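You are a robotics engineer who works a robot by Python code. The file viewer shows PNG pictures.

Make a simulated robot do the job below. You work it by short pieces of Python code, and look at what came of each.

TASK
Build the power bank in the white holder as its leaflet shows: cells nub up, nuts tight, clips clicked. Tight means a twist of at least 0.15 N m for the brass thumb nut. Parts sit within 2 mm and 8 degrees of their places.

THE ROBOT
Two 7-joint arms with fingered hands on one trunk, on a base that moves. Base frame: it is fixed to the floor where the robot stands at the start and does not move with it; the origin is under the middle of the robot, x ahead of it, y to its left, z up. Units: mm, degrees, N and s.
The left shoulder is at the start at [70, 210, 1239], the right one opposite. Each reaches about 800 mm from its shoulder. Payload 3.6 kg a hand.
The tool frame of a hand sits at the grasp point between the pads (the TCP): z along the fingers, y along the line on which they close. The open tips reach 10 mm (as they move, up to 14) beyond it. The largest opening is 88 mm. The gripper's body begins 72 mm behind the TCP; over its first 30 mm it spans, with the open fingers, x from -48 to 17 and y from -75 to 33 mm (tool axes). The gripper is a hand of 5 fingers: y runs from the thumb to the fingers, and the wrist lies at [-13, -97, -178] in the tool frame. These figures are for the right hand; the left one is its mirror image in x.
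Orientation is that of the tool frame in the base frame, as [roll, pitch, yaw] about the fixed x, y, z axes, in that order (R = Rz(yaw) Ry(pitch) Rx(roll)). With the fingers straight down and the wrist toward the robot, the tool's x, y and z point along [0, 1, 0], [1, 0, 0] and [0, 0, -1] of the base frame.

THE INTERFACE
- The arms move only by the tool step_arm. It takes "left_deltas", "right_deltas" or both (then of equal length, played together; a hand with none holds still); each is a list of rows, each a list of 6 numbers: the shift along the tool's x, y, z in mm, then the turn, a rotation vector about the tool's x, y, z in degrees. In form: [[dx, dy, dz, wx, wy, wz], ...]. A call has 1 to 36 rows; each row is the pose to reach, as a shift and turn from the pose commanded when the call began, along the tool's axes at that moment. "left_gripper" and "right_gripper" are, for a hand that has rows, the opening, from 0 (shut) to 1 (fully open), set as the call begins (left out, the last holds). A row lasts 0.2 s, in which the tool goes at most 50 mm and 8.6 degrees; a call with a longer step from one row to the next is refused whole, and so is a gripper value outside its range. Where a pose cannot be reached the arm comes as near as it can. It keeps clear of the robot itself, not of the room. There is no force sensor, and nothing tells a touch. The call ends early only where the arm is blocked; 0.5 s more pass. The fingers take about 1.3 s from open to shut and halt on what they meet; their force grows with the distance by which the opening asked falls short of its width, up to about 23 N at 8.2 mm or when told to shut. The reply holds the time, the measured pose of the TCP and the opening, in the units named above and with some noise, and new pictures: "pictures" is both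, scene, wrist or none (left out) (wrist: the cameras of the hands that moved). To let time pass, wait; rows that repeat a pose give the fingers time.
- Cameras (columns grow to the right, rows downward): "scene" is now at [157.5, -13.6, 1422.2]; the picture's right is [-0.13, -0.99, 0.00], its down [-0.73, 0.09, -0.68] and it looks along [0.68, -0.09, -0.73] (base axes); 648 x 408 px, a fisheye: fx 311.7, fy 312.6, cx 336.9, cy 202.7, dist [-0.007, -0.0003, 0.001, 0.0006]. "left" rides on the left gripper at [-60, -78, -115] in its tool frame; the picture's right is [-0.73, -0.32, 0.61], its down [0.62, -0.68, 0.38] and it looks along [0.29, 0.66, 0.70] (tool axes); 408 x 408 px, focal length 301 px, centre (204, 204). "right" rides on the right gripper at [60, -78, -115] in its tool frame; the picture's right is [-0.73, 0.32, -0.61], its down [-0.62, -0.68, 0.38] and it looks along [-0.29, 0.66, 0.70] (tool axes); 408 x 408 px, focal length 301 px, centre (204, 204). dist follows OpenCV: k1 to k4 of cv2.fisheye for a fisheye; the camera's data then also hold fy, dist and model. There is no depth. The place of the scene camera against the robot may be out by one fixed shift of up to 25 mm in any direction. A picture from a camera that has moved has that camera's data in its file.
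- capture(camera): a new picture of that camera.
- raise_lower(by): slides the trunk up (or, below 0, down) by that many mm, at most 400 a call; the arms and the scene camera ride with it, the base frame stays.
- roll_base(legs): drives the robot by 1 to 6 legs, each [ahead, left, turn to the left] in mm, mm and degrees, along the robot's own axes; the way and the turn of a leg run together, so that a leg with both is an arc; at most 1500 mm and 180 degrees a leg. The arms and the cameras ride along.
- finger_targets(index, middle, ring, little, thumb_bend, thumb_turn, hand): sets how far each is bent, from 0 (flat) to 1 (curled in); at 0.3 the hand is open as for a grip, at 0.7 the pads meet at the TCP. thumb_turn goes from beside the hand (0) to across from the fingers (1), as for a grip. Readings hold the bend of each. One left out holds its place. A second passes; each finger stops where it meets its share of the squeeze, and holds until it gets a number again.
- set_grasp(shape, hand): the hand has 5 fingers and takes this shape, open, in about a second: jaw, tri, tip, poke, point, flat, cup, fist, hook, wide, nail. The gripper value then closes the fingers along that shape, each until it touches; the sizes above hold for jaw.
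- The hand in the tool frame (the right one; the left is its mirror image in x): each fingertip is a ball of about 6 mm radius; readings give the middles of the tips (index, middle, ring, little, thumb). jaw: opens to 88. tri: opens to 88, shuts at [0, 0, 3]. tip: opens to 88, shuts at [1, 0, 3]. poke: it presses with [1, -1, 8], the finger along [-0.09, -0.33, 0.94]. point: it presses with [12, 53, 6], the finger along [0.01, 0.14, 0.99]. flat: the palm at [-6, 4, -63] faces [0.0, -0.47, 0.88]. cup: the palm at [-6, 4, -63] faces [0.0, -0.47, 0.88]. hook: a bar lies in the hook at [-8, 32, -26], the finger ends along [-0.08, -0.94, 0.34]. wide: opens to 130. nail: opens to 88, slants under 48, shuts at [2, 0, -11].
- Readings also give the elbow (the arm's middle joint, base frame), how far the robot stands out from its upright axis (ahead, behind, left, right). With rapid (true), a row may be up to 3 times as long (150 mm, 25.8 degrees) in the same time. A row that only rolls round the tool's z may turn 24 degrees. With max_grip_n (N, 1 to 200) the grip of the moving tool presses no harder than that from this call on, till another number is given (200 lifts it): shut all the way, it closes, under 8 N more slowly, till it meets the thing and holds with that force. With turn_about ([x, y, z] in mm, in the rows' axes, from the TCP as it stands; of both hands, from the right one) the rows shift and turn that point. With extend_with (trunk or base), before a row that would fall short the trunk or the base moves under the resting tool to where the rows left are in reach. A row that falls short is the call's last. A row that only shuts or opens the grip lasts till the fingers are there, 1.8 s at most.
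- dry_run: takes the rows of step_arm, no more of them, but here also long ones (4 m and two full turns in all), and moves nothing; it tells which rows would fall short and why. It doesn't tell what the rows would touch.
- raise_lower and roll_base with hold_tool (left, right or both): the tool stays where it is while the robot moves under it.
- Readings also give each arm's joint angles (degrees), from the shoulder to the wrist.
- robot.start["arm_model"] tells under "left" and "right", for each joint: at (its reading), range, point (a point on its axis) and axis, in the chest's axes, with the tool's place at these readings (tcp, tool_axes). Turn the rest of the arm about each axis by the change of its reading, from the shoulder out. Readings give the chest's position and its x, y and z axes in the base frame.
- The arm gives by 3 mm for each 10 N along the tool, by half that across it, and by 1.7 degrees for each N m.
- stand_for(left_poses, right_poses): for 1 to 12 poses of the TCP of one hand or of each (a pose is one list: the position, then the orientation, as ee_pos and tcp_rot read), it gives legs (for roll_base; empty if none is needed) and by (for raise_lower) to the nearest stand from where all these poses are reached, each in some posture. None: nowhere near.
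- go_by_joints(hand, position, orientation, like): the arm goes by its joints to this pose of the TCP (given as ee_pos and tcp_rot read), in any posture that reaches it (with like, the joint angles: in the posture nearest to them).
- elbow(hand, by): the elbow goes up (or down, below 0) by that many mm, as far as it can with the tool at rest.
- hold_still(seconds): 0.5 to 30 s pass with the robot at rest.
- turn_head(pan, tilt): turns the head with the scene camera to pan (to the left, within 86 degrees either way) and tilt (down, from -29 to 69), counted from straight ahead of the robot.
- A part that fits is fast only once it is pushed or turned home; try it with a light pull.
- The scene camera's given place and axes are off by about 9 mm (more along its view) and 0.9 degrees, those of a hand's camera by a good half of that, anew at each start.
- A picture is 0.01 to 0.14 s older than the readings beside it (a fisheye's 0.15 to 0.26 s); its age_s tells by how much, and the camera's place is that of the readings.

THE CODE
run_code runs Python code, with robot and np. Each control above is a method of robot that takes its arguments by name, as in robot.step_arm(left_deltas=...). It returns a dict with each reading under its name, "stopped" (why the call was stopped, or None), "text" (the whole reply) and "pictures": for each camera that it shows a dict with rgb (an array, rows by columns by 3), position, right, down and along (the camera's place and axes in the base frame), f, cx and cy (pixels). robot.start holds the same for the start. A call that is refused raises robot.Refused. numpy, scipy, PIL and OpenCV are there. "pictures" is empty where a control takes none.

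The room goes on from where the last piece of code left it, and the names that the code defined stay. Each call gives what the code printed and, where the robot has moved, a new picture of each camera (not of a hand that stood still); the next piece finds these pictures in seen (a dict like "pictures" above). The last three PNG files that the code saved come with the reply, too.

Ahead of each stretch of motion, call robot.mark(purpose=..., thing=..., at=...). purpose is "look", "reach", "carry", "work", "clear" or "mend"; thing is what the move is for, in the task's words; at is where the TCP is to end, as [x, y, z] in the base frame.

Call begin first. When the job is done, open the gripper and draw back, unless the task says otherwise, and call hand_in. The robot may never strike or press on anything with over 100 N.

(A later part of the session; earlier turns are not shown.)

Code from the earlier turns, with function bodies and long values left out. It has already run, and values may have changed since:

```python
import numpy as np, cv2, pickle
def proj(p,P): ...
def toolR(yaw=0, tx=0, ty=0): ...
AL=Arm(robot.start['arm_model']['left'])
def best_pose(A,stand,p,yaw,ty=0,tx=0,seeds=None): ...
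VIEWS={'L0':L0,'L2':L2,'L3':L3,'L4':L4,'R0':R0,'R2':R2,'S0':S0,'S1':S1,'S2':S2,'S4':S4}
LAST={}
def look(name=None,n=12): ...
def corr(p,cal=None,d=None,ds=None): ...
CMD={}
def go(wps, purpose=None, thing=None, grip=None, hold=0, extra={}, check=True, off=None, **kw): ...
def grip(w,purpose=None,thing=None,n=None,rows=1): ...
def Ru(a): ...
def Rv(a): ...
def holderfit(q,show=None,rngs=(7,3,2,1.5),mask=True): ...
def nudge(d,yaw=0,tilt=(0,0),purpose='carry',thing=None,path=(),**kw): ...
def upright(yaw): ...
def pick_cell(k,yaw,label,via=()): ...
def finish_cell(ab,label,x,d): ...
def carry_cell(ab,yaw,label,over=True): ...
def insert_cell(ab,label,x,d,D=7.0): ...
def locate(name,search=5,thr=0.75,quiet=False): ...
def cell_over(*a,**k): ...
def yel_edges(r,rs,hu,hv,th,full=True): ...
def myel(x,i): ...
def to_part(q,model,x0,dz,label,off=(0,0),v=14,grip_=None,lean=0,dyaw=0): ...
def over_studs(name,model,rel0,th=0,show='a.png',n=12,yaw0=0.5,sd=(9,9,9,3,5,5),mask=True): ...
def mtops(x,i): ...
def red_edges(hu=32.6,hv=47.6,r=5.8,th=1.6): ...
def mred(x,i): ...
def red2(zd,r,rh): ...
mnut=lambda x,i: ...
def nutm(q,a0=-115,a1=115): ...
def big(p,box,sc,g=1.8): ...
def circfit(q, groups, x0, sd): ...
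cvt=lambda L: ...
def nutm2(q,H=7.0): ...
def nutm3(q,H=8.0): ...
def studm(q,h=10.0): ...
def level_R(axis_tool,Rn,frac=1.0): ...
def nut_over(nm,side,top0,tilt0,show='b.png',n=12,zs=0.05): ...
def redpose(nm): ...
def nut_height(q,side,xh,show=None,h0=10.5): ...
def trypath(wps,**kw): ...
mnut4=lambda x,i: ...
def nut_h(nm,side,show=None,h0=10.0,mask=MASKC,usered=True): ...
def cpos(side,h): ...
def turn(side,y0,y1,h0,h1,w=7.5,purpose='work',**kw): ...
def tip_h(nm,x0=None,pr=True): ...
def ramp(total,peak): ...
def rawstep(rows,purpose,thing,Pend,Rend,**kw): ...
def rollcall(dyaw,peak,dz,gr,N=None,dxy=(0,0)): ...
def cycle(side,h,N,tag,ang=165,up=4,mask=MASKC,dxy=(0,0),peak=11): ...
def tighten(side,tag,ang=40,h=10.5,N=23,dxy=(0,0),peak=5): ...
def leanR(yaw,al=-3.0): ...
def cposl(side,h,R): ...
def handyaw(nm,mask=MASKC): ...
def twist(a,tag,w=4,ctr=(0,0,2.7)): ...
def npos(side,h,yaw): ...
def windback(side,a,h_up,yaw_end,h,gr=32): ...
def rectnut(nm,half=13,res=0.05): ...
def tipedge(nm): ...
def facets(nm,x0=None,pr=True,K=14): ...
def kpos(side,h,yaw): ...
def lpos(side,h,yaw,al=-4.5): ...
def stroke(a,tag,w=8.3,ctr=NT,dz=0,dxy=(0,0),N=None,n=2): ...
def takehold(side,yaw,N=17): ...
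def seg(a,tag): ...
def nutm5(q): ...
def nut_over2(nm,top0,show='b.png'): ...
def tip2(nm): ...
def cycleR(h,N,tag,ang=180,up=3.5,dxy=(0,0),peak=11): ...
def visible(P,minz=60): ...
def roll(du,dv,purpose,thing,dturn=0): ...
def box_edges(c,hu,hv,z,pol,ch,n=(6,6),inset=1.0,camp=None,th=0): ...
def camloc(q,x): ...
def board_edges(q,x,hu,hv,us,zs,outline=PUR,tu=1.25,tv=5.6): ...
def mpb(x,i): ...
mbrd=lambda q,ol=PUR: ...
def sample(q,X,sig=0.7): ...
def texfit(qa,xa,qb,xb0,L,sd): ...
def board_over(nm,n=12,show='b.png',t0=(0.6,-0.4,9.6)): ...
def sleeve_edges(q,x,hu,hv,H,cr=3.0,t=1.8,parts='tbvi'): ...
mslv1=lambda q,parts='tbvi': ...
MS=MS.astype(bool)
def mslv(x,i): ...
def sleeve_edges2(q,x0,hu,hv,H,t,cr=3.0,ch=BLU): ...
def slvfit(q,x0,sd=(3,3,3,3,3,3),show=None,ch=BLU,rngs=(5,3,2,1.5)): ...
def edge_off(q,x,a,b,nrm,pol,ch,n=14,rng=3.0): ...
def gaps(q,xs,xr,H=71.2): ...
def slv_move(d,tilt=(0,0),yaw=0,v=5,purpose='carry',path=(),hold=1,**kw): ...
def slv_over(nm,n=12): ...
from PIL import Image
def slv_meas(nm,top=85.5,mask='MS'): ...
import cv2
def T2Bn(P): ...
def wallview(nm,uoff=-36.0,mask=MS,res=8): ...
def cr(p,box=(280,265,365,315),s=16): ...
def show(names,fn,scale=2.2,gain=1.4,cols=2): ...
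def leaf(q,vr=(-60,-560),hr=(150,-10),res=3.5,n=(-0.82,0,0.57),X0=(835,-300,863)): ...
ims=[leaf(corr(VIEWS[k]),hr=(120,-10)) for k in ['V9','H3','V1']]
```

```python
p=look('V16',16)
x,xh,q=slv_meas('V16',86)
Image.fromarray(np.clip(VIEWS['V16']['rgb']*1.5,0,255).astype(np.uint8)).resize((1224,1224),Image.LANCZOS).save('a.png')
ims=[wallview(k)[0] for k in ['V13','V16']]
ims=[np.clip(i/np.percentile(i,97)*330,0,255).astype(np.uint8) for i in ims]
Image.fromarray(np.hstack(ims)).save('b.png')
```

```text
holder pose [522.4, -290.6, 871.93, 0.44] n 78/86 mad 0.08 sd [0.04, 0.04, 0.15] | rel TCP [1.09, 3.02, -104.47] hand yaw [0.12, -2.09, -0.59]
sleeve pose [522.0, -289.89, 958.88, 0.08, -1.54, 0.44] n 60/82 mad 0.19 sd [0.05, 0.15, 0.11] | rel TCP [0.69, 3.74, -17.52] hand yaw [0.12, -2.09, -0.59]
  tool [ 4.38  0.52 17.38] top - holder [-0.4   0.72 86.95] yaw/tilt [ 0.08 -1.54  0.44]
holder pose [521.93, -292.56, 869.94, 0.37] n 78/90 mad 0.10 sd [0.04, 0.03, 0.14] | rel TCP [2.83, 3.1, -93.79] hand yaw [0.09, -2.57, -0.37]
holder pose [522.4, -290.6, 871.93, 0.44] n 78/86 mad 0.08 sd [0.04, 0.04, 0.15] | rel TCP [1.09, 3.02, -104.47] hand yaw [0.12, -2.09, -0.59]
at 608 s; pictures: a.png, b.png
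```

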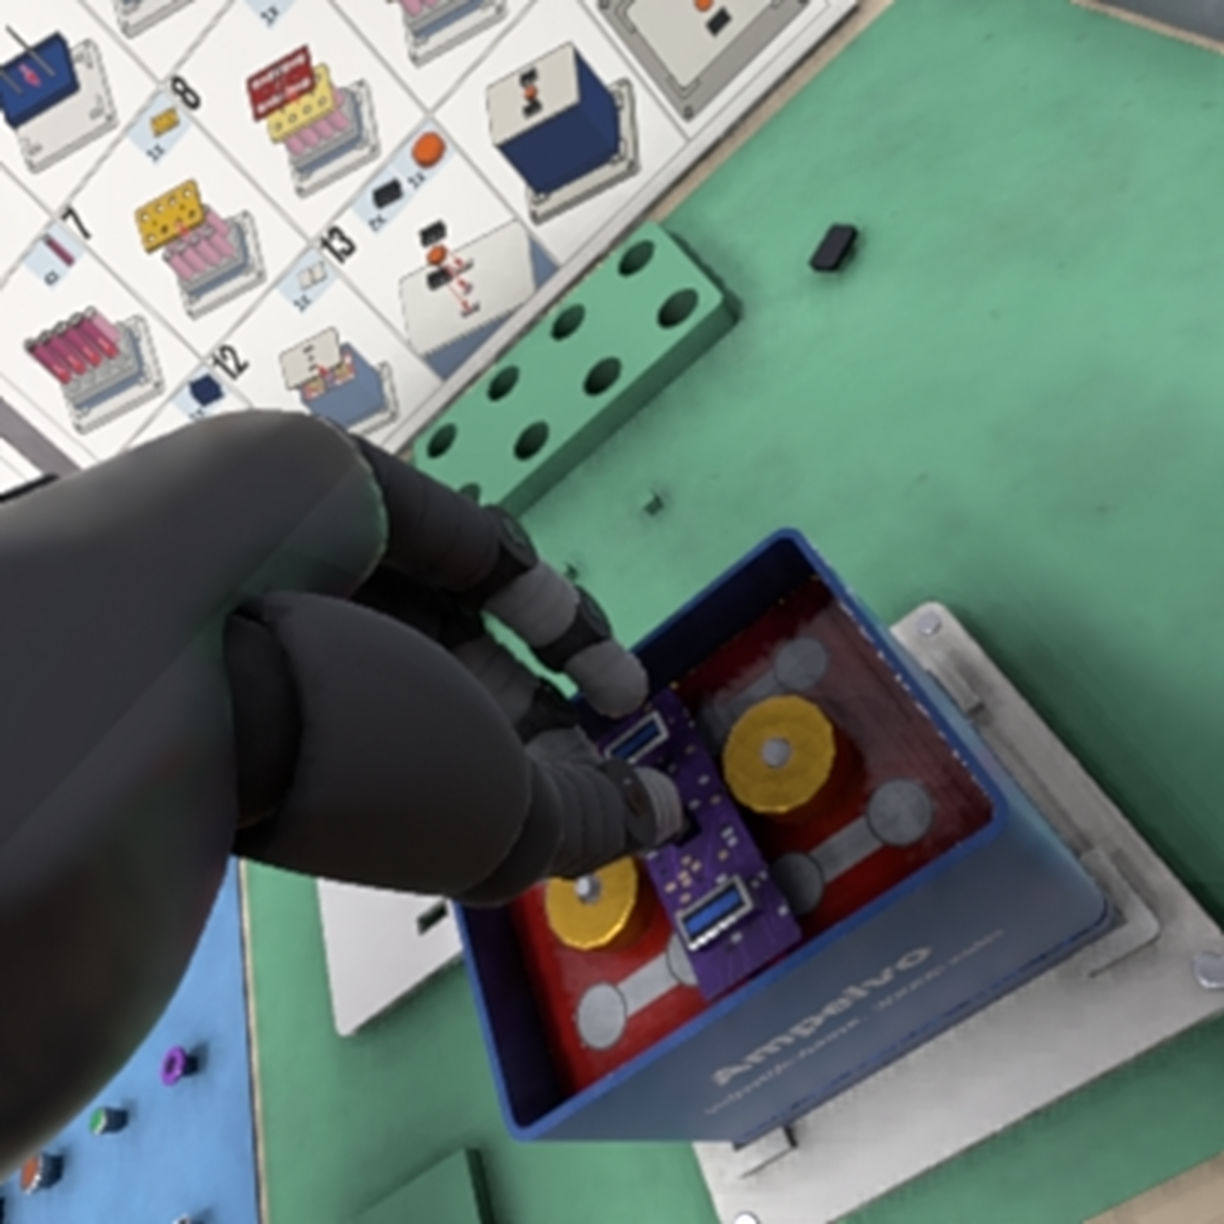

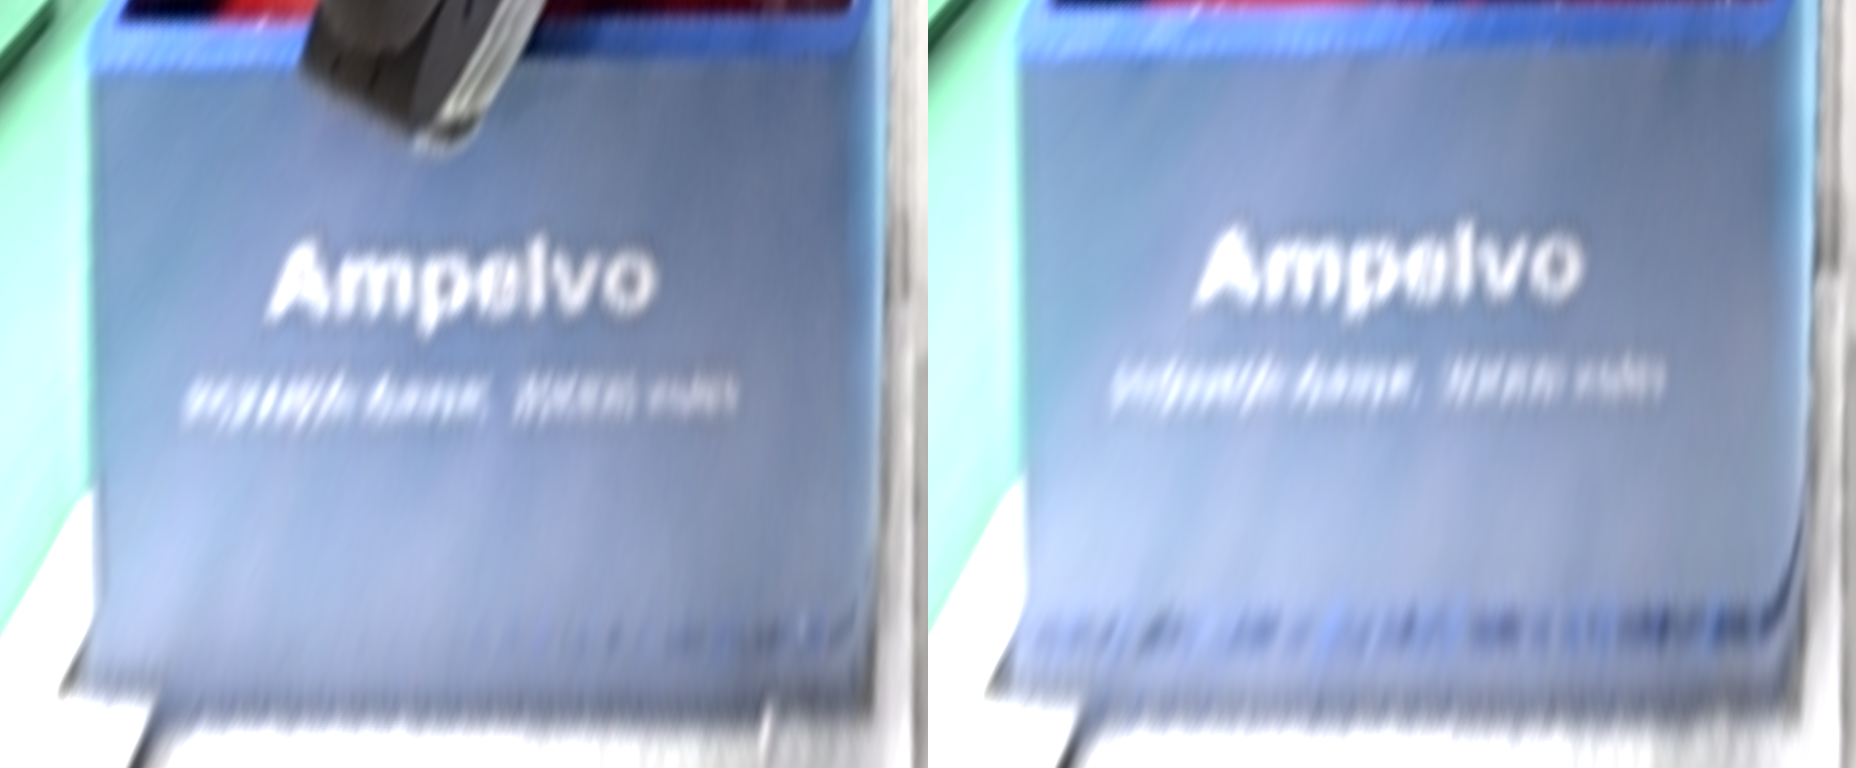

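```python
def topv(nm,z=85.5,mask=MS,res=8,hu=46,hv=60,xh=None):
    q=corr(VIEWS[nm])
    if xh is None: xh=holderfit(q,mask=mask)
    us=np.arange(hu,-hu,-1/res); vs=np.arange(hv,-hv,-1/res); V,U=np.meshgrid(vs,us); a=np.radians(xh[3]+0.15)
    P=np.stack([xh[0]+U*np.cos(a)-V*np.sin(a),xh[1]+U*np.sin(a)+V*np.cos(a),xh[2]+z+0*U],-1)
    px=np.asarray(proj(q,T2Bn(P.reshape(-1,3)))).reshape(P.shape[:2]+(-1,))
    im=cv2.remap(q['rgb'].astype(np.float32),px[...,0].astype(np.float32),px[...,1].astype(np.float32),cv2.INTER_CUBIC)
    return im
def norm(i,pc=90,g=200): return np.clip(i/np.percentile(i,pc)*g,0,255).astype(np.uint8).copy()
def drawrect(im,c,hu_,hv_,res=8,hu=46,hv=60,col=(255,255,0)):
    x0=int(round((hv-c[1]-hv_)*res)); x1=int(round((hv-c[1]+hv_)*res)); y0=int(round((hu-c[0]-hu_)*res)); y1=int(round((hu-c[0]+hu_)*res))
    cv2.rectangle(im,(x0,y0),(x1,y1),col,1); return im
ims=[drawrect(norm(topv(k)),(-0.6,-0.4),35.5,50.2) for k in ['V9','V11','V14','V16']]
Image.fromarray(np.vstack([np.hstack(ims[:2]),np.hstack(ims[2:])])).save('a.png')
```

```text
holder pose [522.28, -291.58, 870.02, 0.51] n 64/69 mad 0.08 sd [0.03, 0.03, 0.13] | rel TCP [-0.68, -8.6, -69.96] hand yaw [-1.3, -4.08, 0.18]
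holder pose [522.17, -289.97, 870.2, 0.45] n 80/90 mad 0.07 sd [0.04, 0.03, 0.13] | rel TCP [0.86, 3.03, -92.1] hand yaw [0.15, -2.44, -0.03]
holder pose [521.99, -292.65, 871.05, 0.37] n 82/90 mad 0.08 sd [0.04, 0.03, 0.14] | rel TCP [1.65, 3.04, -96.38] hand yaw [0.07, -2.36, -0.01]
holder pose [522.4, -290.6, 871.93, 0.44] n 78/86 mad 0.08 sd [0.04, 0.04, 0.15] | rel TCP [1.09, 3.02, -104.47] hand yaw [0.12, -2.09, -0.59]
at 608 s; pictures: a.png
```

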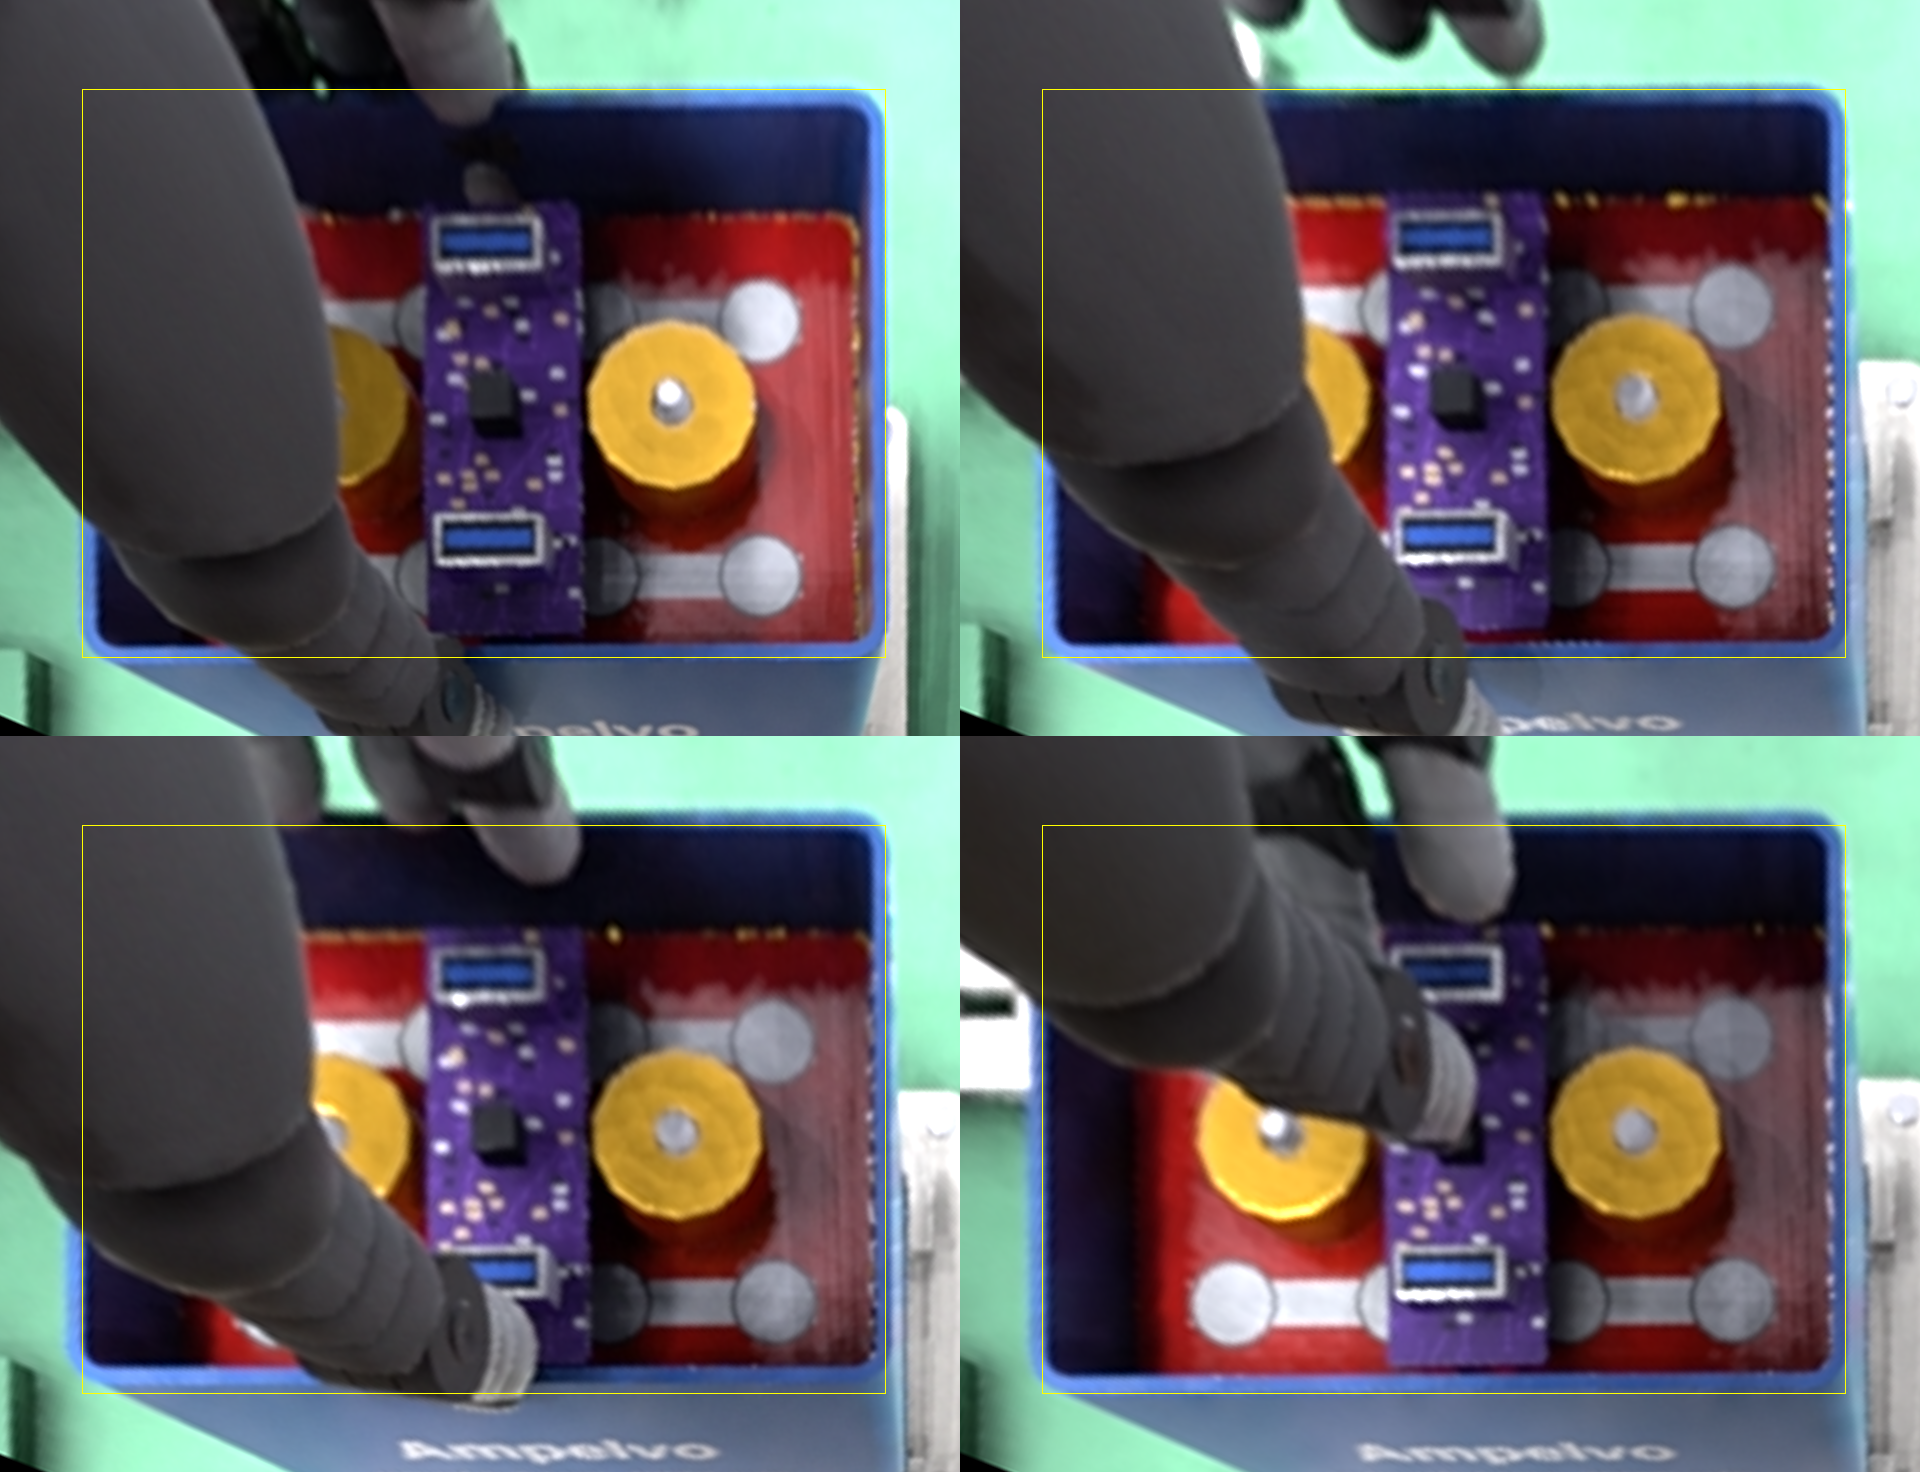

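```python
am=robot.start['arm_model']['left']
print([ (j['range']) for j in am['joints']] if 'joints' in am else am.keys())
print(LAST['r']['left_joint angles'])
for stand in [(128,-164),(100,-164),(80,-164),(60,-164)]:
    for z in [955,945,936]:
        for ty in [-2,-4.3]:
            try:
                r=best_pose(AL,(stand[0],stand[1],23,1129),np.array([522,-292,z]),0,ty)
                print(stand,z,ty,[np.round(a,0) if isinstance(a,np.ndarray) else (round(a,1) if isinstance(a,float) else a) for a in r])
            except Exception as e: print(e); break
```

```text
dict_keys(['at', 'range', 'point', 'axis', 'slides', 'tcp', 'tool_axes'])
[135.1, 10.4, -124.4, 128.6, 82.1, -69.8, 136.3]
(128, -164) 955 -2 [np.float64(16.3), array([ 136.,    6., -130.,  128.,   81.,  -63.,  139.]), array([ 484.,  -75., 1339.])]
(128, -164) 955 -4.3 [np.float64(14.9), array([ 135.,    8., -130.,  129.,   78.,  -64.,  141.]), array([ 491.,  -67., 1335.])]
(128, -164) 945 -2 [np.float64(16.3), array([ 135.,    6., -130.,  128.,   79.,  -64.,  141.]), array([ 489.,  -79., 1332.])]
(128, -164) 945 -4.3 [np.float64(14.9), array([ 134.,    8., -130.,  129.,   76.,  -64.,  143.]), array([ 496.,  -71., 1328.])]
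(128, -164) 936 -2 [np.float64(16.1), array([ 133.,    5., -131.,  128.,   77.,  -64.,  142.]), array([ 494.,  -84., 1325.])]
(128, -164) 936 -4.3 [np.float64(15.0), array([ 132.,    7., -130.,  129.,   74.,  -64.,  144.]), array([ 500.,  -75., 1321.])]
(100, -164) 955 -2 [np.float64(16.0), array([ 134.,   10., -131.,  124.,   79.,  -64.,  134.]), array([ 472.,  -60., 1327.])]
(100, -164) 955 -4.3 [np.float64(16.6), array([ 133.,   12., -130.,  126.,   76.,  -64.,  136.]), array([ 479.,  -51., 1322.])]
(100, -164) 945 -2 [np.float64(15.7), array([ 132.,   10., -131.,  124.,   77.,  -64.,  135.]), array([ 477.,  -64., 1320.])]
(100, -164) 945 -4.3 [np.float64(16.3), array([ 131.,   12., -131.,  126.,   74.,  -65.,  137.]), array([ 483.,  -55., 1315.])]
(100, -164) 936 -2 [np.float64(15.3), array([ 130.,    9., -132.,  124.,   75.,  -65.,  137.]), array([ 481.,  -67., 1313.])]
(100, -164) 936 -4.3 [np.float64(15.9), array([ 129.,   11., -131.,  126.,   72.,  -65.,  139.]), array([ 488.,  -58., 1308.])]
(80, -164) 955 -2 [np.float64(15.8), array([ 132.,   12., -131.,  122.,   77.,  -64.,  130.]), array([ 463.,  -49., 1317.])]
(80, -164) 955 -4.3 [np.float64(16.3), array([ 131.,   14., -131.,  123.,   75.,  -65.,  132.]), array([ 468.,  -40., 1312.])]
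(80, -164) 945 -2 [np.float64(15.4), array([ 130.,   12., -132.,  122.,   76.,  -65.,  132.]), array([ 467.,  -53., 1310.])]
(80, -164) 945 -4.3 [np.float64(16.0), array([ 129.,   14., -131.,  123.,   73.,  -65.,  133.]), array([ 473.,  -43., 1305.])]
(80, -164) 936 -2 [np.float64(15.2), array([ 128.,   12., -132.,  122.,   74.,  -65.,  133.]), array([ 471.,  -56., 1304.])]
(80, -164) 936 -4.3 [np.float64(15.7), array([ 127.,   14., -131.,  123.,   71.,  -65.,  135.]), array([ 477.,  -46., 1298.])]
(60, -164) 955 -2 [np.float64(15.8), array([ 130.,   15., -131.,  119.,   76.,  -65.,  126.]), array([ 452.,  -40., 1307.])]
(60, -164) 955 -4.3 [np.float64(16.0), array([ 129.,   17., -130.,  120.,   74.,  -65.,  128.]), array([ 457.,  -31., 1302.])]
(60, -164) 945 -2 [np.float64(15.6), array([ 128.,   14., -131.,  119.,   75.,  -65.,  128.]), array([ 456.,  -43., 1300.])]
(60, -164) 945 -4.3 [np.float64(15.8), array([ 127.,   17., -131.,  120.,   72.,  -65.,  129.]), array([ 462.,  -33., 1295.])]
(60, -164) 936 -2 [np.float64(15.4), array([ 126.,   14., -132.,  119.,   73.,  -65.,  129.]), array([ 460.,  -46., 1294.])]
(60, -164) 936 -4.3 [np.float64(15.5), array([ 125.,   17., -131.,  120.,   70.,  -66.,  130.]), array([ 465.,  -36., 1288.])]
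at 608 s; pictures: none, as the robot has not moved
```

```python
print(am['range'])
R=toolR(-0.5,0,-4.0)
Pg=np.array([521.9,-284.5,872.5+87-6.0])+CMD['off']
print(trypath([(CMD['P']+CMD['off']+[0,2,0],CMD['R']),(Pg+[0,-2,18],R),(Pg,R),(Pg+[0,0,15],R),(Pg+[0,0,-10],R)]))
print(VIEWS['V10']['r'].get('left joints allow a turn about the tool\'s z of'), VIEWS['V10']['r'].get('stopped'))
for k in ['V7','V8','V9','V10','V11','V13']: print(k,VIEWS[k]['r']['left_joint angles'],VIEWS[k]['r']['chest position'])
```

```text
[[-66.0, 170.0], [-23.0, 147.0], [-147.0, 147.0], [2.0, 144.0], [-164.0, 164.0], [-81.0, 81.0], [-172.0, 172.0]]
(3, 'every row is in reach\nleft fingertips at the last pose, as now bent (base frame): [[604.0, -107.0, 939.0], [588.0, -98.0, 938.0], [584.0, -85.0, 938.0], [582.0, -72.0, 949.0], [581.0, -110.0, 938.0]]')
[80.0, -90.0] None
V7 [136.7, 14.7, -124.8, 131.9, 80.1, -68.0, 135.9] [174.4, -119.2, 1128.6]
V8 [132.1, 12.5, -127.4, 132.1, 74.0, -67.8, 140.9] [174.0, -119.2, 1128.6]
V9 [131.0, 11.4, -128.7, 132.0, 72.5, -67.2, 142.5] [174.3, -117.8, 1130.3]
V10 [130.4, 9.7, -129.1, 132.0, 71.6, -68.7, 144.4] [175.1, -117.7, 1131.3]
V11 [132.9, 10.2, -125.1, 128.8, 79.8, -69.6, 138.2] [175.8, -117.9, 1131.6]
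V13 [132.8, 10.1, -125.0, 128.7, 79.6, -69.8, 138.4] [172.6, -118.9, 1130.8]
at 608 s; pictures: scene, left
```

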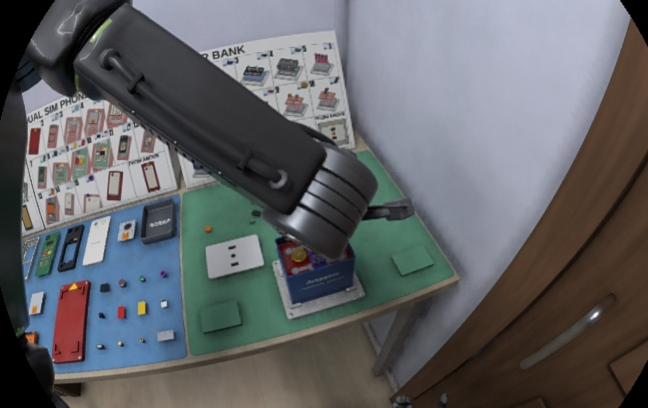

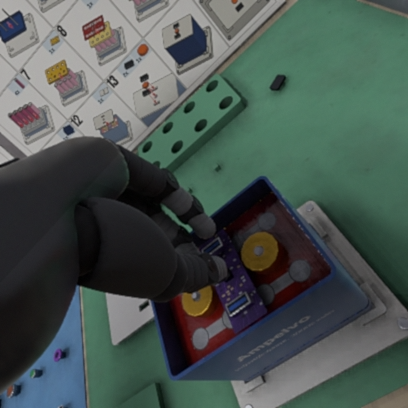

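```python
P0=CMD['P']+CMD['off']; R=toolR(0.3,0,-2.3)
go([(P0+[0.3,-0.3,-1.5],R,0.25),(P0+[0.6,-1,-24],R,9)],'mend','blue sleeve',grip=82,hold=0)
p=look('V17',8)
x,xh,q=slv_meas('V17',87)
print(LAST['r']['left_fingertips'],CMD['P'])
```

```text
t=610.6 TCP [522.1, -295.5, 951.4] yaw/tilt [0.12, -2.57, -0.29]  err [0.1, 0.8, -1.8] rot [-0.27, -0.29, -0.18] open 79.4 q [132, 9, -126, 129, 78, -69, 140] 
holder pose [521.85, -291.99, 870.92, 0.49] n 76/84 mad 0.09 sd [0.04, 0.03, 0.14] | rel TCP [-0.25, 3.51, -80.5] hand yaw [0.12, -2.57, -0.29]
sleeve pose [521.51, -291.52, 957.81, 0.15, -1.26, 0.33] n 62/75 mad 0.24 sd [0.05, 0.15, 0.1] | rel TCP [-0.59, 3.98, 6.4] hand yaw [0.12, -2.57, -0.29]
  tool [ 3.69 -0.55 -6.57] top - holder [-0.34  0.47 86.89] yaw/tilt [ 0.15 -1.26  0.33]
[[-4.7, 45.9, 3.4], [9.2, 46.8, 4.9], [23.2, 46.7, 0.0], [36.3, 44.2, -14.5], [-0.2, -47.2, 3.0]] [ 522.  -296.3  953.2]
at 611 s; pictures: scene, left
```

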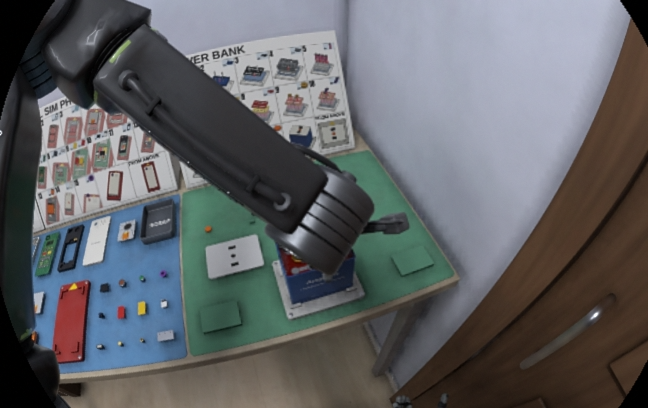

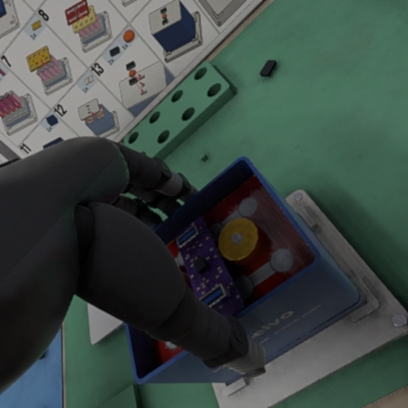

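```python
grip(0,'mend','blue sleeve',13)
print(LAST['r']['left_fingertips'])
p=look('V18',6); x,xh,q=slv_meas('V18',87)
nudge([0,0,16],purpose='mend',thing='blue sleeve',v=5,hold=0)
p=look('V19',8); x,xh,q=slv_meas('V19',102)
print(LAST['r']['left_fingertips'],CMD['P'])
Image.fromarray(np.clip(VIEWS['V19']['rgb']*1.5,0,255).astype(np.uint8)).resize((1224,1224),Image.LANCZOS).save('a.png')
```

```text
t=612.0 TCP [522.1, -295.1, 951.3] yaw/tilt [0.06, -2.5, -0.33]  err [0.1, 1.2, -1.9] rot [-0.19, -0.33, -0.24] open 74.2 q [132, 9, -126, 129, 78, -69, 140] 
   tips [-4.8, 39.5, 3.8] [0.1, -39.7, 4.5] bend [0.38, 0.39, 0.39, 0.44, 0.35, 0.98]
[[-4.8, 39.5, 3.8], [8.5, 40.4, 2.9], [23.2, 40.3, -0.3], [35.8, 37.2, -10.6], [0.1, -39.7, 4.5]]
holder pose [521.93, -292.0, 871.1, 0.49] n 70/81 mad 0.09 sd [0.04, 0.03, 0.15] | rel TCP [-0.22, 3.07, -80.25] hand yaw [0.06, -2.5, -0.33]
sleeve pose [521.72, -291.14, 957.74, 0.42, -1.72, 0.75] n 55/75 mad 0.24 sd [0.05, 0.18, 0.11] | rel TCP [-0.43, 3.93, 6.39] hand yaw [0.06, -2.5, -0.33]
  tool [ 3.65 -0.39 -6.56] top - holder [-0.21  0.86 86.64] yaw/tilt [ 0.42 -1.72  0.75]
t=613.5 TCP [522.9, -295.0, 966.8] yaw/tilt [0.13, -2.55, -0.35]  err [0.9, 1.3, -2.4] rot [-0.25, -0.35, -0.17] open 73.6 q [134, 10, -125, 129, 80, -70, 138] 
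holder pose [522.34, -291.72, 870.5, 0.52] n 74/83 mad 0.08 sd [0.04, 0.03, 0.16] | rel TCP [-0.53, 3.3, -96.32] hand yaw [0.13, -2.55, -0.35]
sleeve pose [522.04, -290.98, 972.75, 0.54, -1.88, 0.83] n 81/101 mad 0.15 sd [0.05, 0.12, 0.11] | rel TCP [-0.82, 4.04, 5.94] hand yaw [0.13, -2.55, -0.35]
  tool [ 3.78 -0.78 -6.11] top - holder [ -0.29   0.74 102.25] yaw/tilt [ 0.54 -1.88  0.83]
[[-4.8, 39.5, 3.8], [8.5, 40.4, 2.9], [23.8, 38.7, -0.9], [35.5, 35.2, -9.7], [0.1, -39.7, 4.5]] [ 522.  -296.3  969.2]
at 614 s; pictures: scene, left, a.png
```

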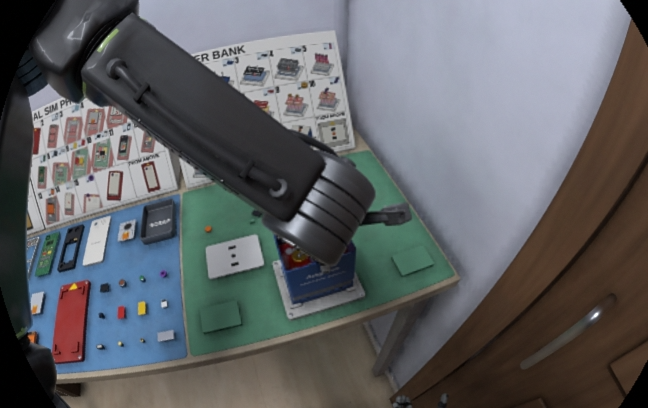

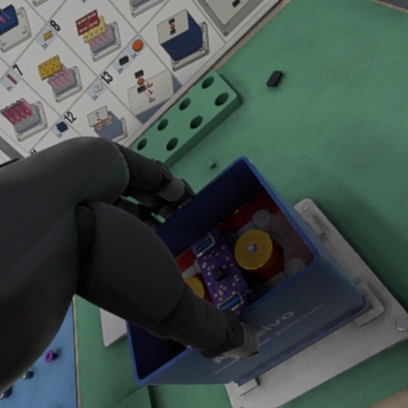

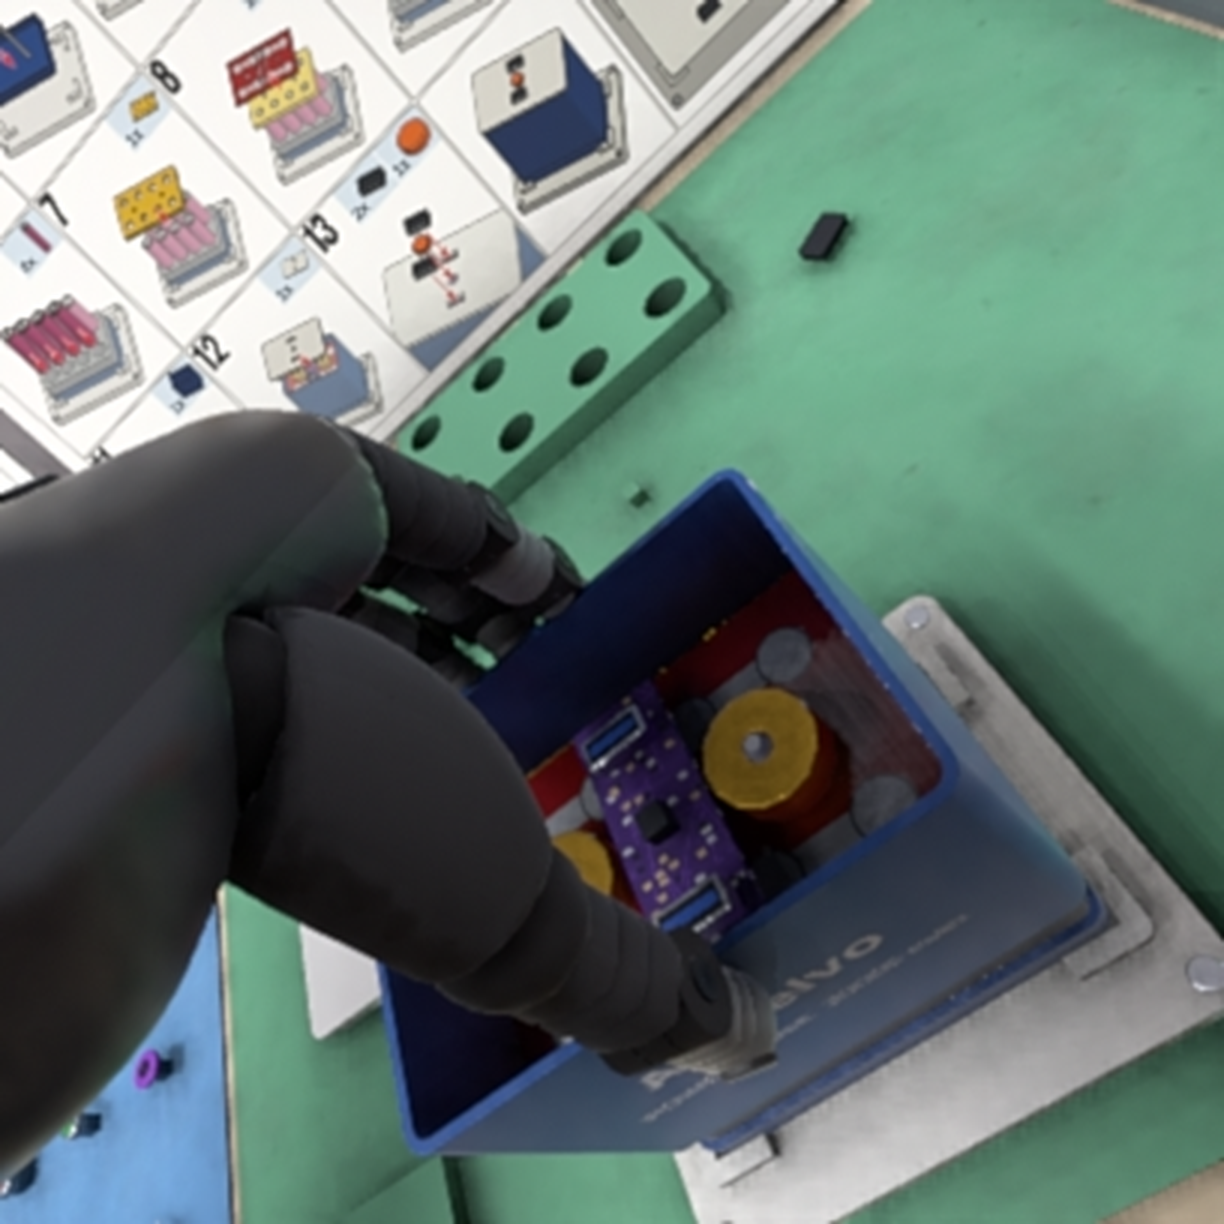

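```python
P0=CMD['P']+CMD['off']; R=Ru(0.5)@Rv(-0.4)@CMD['R']
go([(P0+[-0.1,-0.2,-4],R,4),(P0+[-0.2,-0.4,-14],R,5),(P0+[-0.2,-0.4,-24],R,3.4)],'work','blue sleeve',hold=0)
p=look('V20',6); x,xh,q=slv_meas('V20',85.5)
print(LAST['r']['left_fingertips'],CMD['P'])
Image.fromarray(np.clip(VIEWS['V20']['rgb']*1.5,0,255).astype(np.uint8)).resize((1224,1224),Image.LANCZOS).save('a.png')
ims=[wallview(k)[0] for k in ['V17','V20']]
Image.fromarray(np.hstack([norm(i,97,330) for i in ims])).save('b.png')
```

```text
t=615.2 TCP [522.3, -295.6, 948.0] yaw/tilt [0.06, -1.87, -1.11]  err [0.5, 1.1, 2.8] rot [-0.06, -0.71, -0.24] open 73.2 q [132, 8, -127, 128, 78, -70, 140] 
holder pose [522.13, -291.18, 870.08, 0.4] n 75/89 mad 0.10 sd [0.04, 0.03, 0.13] | rel TCP [-0.16, 4.45, -77.96] hand yaw [0.06, -1.87, -1.11]
sleeve pose [521.58, -290.83, 955.42, 0.14, -1.26, 0.38] n 58/76 mad 0.23 sd [0.05, 0.15, 0.1] | rel TCP [-0.7, 4.8, 7.38] hand yaw [0.06, -1.87, -1.11]
  tool [ 4.56 -0.55 -7.54] top - holder [-0.54  0.35 85.34] yaw/tilt [ 0.14 -1.26  0.38]
[[-4.0, 40.1, 3.5], [8.5, 40.4, 2.9], [24.4, 40.0, 0.2], [35.3, 36.9, -10.9], [1.5, -40.4, 3.0]] [ 521.8 -296.7  945.2]
holder pose [521.85, -291.99, 870.92, 0.49] n 76/84 mad 0.09 sd [0.04, 0.03, 0.14] | rel TCP [-0.25, 3.51, -80.5] hand yaw [0.12, -2.57, -0.29]
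holder pose [522.13, -291.18, 870.08, 0.4] n 75/89 mad 0.10 sd [0.04, 0.03, 0.13] | rel TCP [-0.16, 4.45, -77.96] hand yaw [0.06, -1.87, -1.11]
at 615 s; pictures: scene, left, a.png, b.png
```

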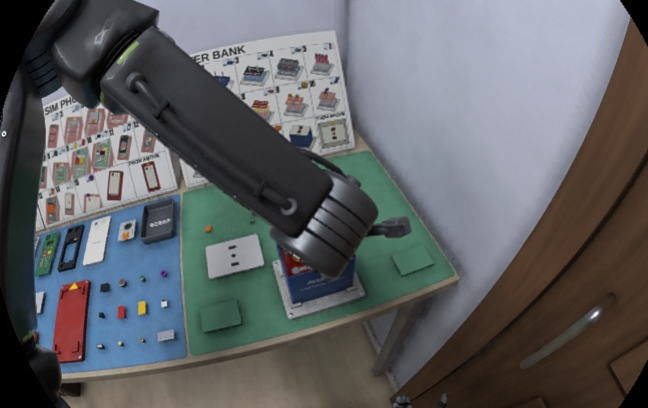

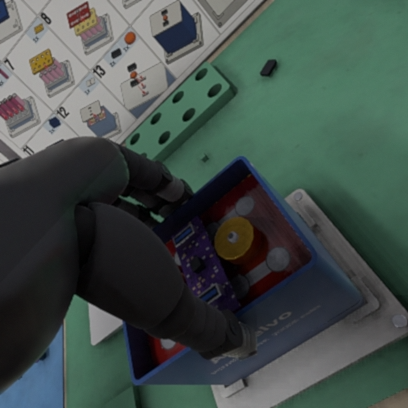

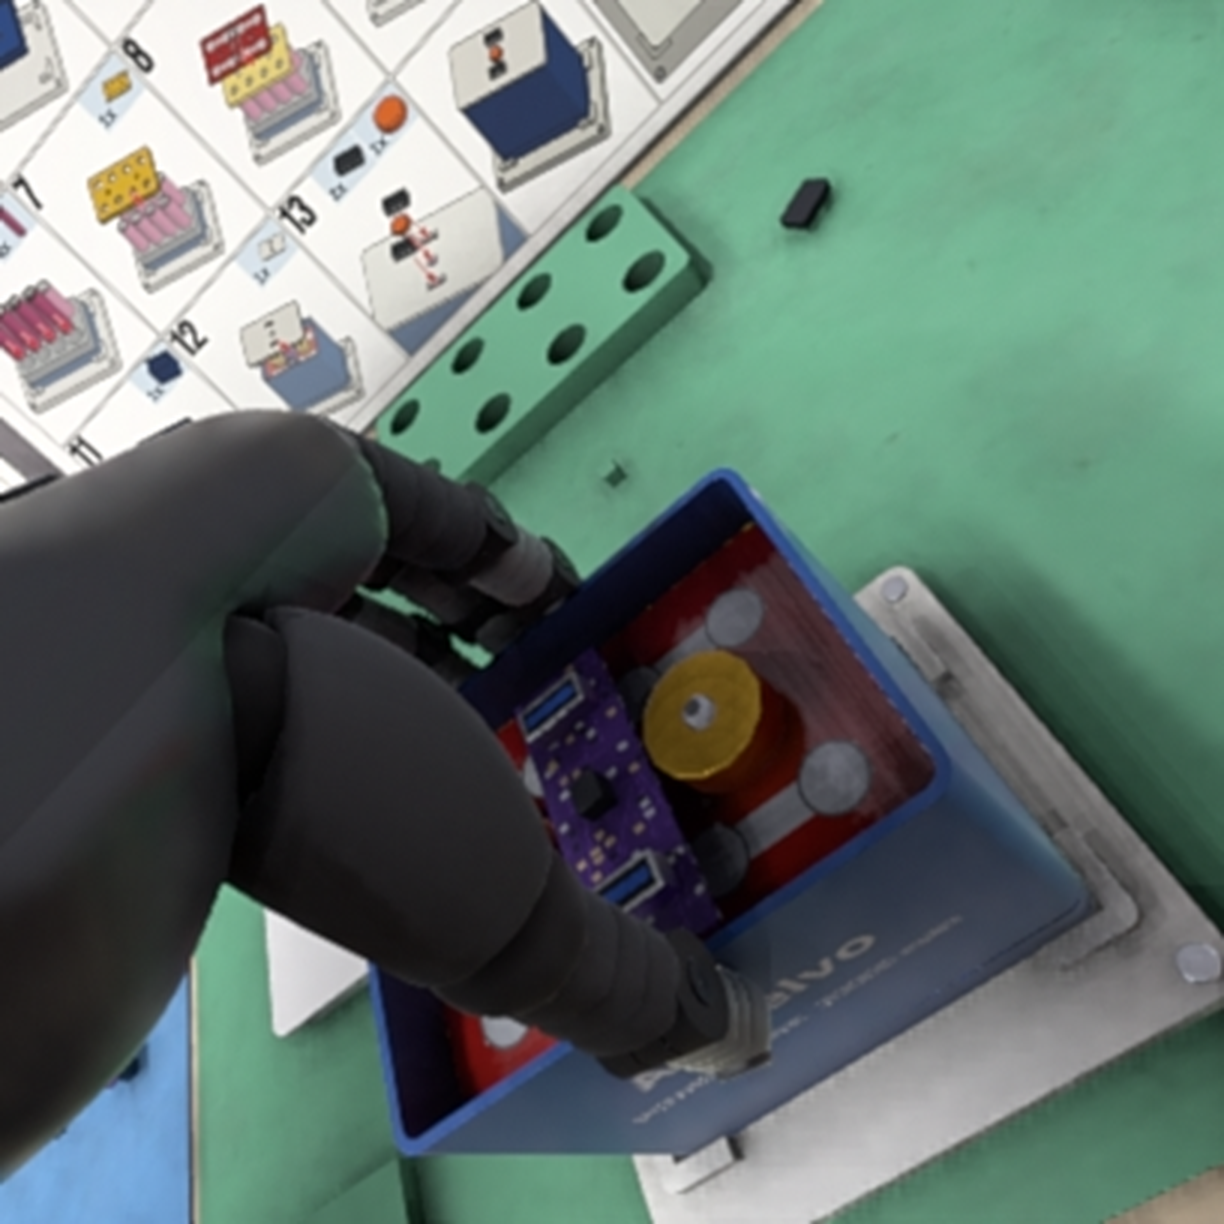

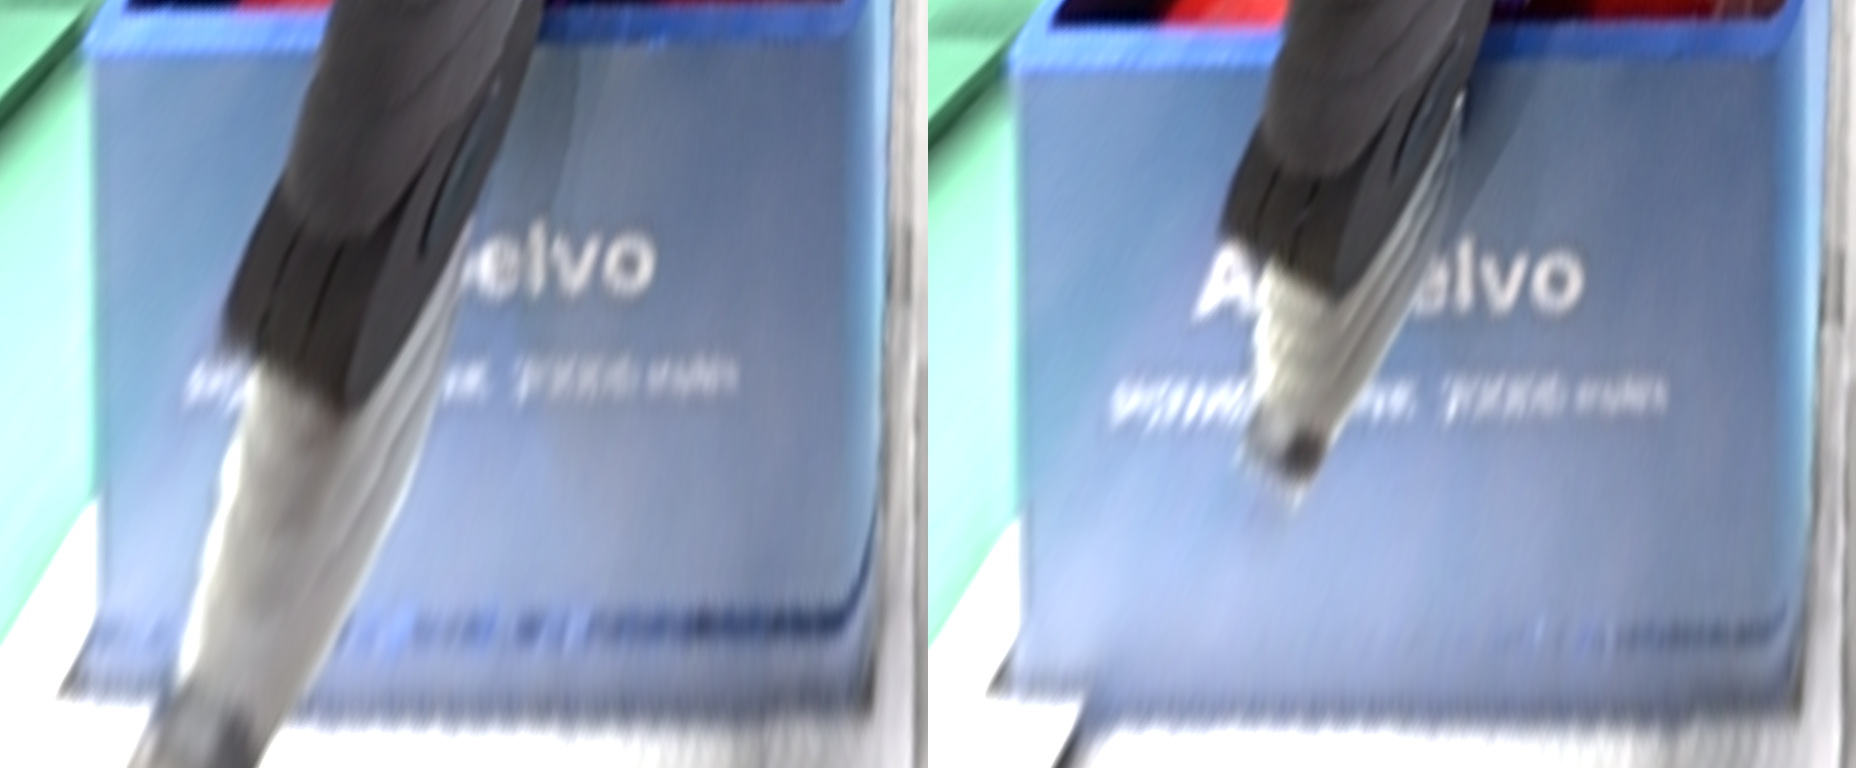

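```python
P0=CMD['P']+CMD['off']; R=CMD['R']
go([(P0+[0,0,6],R,3),(P0+[0,0,9],R,1.5)],'work','blue sleeve',hold=0)
p=look('V21',8); x,xh,q=slv_meas('V21',86.5)
print(LAST['r']['left_fingertips'],CMD['P'])
ims=[wallview(k)[0] for k in ['V20','V21']]
Image.fromarray(np.hstack([norm(i,97,330) for i in ims])).save('b.png')
ims=[drawrect(norm(topv(k)),(-0.6,-0.4),35.5,50.2) for k in ['V20','V21']]
Image.fromarray(np.hstack(ims)).save('a.png')
```

```text
t=616.5 TCP [522.5, -296.0, 949.5] yaw/tilt [0.0, -1.83, -0.85]  err [0.7, 0.7, -4.7] rot [-0.02, -0.45, -0.29] open 73.1 q [132, 8, -126, 128, 78, -70, 140] 
holder pose [522.19, -292.1, 870.29, 0.4] n 74/88 mad 0.12 sd [0.04, 0.03, 0.15] | rel TCP [-0.35, 3.87, -79.23] hand yaw [0.0, -1.83, -0.85]
sleeve pose [521.5, -291.51, 955.65, -0.01, -1.56, 0.45] n 58/75 mad 0.20 sd [0.04, 0.15, 0.1] | rel TCP [-1.04, 4.46, 6.13] hand yaw [0.0, -1.83, -0.85]
  tool [ 4.26 -0.95 -6.29] top - holder [-0.69  0.59 85.37] yaw/tilt [-0.01 -1.56  0.45]
[[-4.5, 40.3, 3.5], [9.6, 38.9, 3.6], [24.0, 39.0, 0.7], [35.0, 35.1, -9.3], [0.3, -39.3, 3.2]] [ 521.8 -296.7  954.2]
holder pose [522.13, -291.18, 870.08, 0.4] n 75/89 mad 0.10 sd [0.04, 0.03, 0.13] | rel TCP [-0.16, 4.45, -77.96] hand yaw [0.06, -1.87, -1.11]
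holder pose [522.19, -292.1, 870.29, 0.4] n 74/88 mad 0.12 sd [0.04, 0.03, 0.15] | rel TCP [-0.35, 3.87, -79.23] hand yaw [0.0, -1.83, -0.85]
holder pose [522.13, -291.18, 870.08, 0.4] n 75/89 mad 0.10 sd [0.04, 0.03, 0.13] | rel TCP [-0.16, 4.45, -77.96] hand yaw [0.06, -1.87, -1.11]
holder pose [522.19, -292.1, 870.29, 0.4] n 74/88 mad 0.12 sd [0.04, 0.03, 0.15] | rel TCP [-0.35, 3.87, -79.23] hand yaw [0.0, -1.83, -0.85]
at 616 s; pictures: scene, b.png, a.png
```

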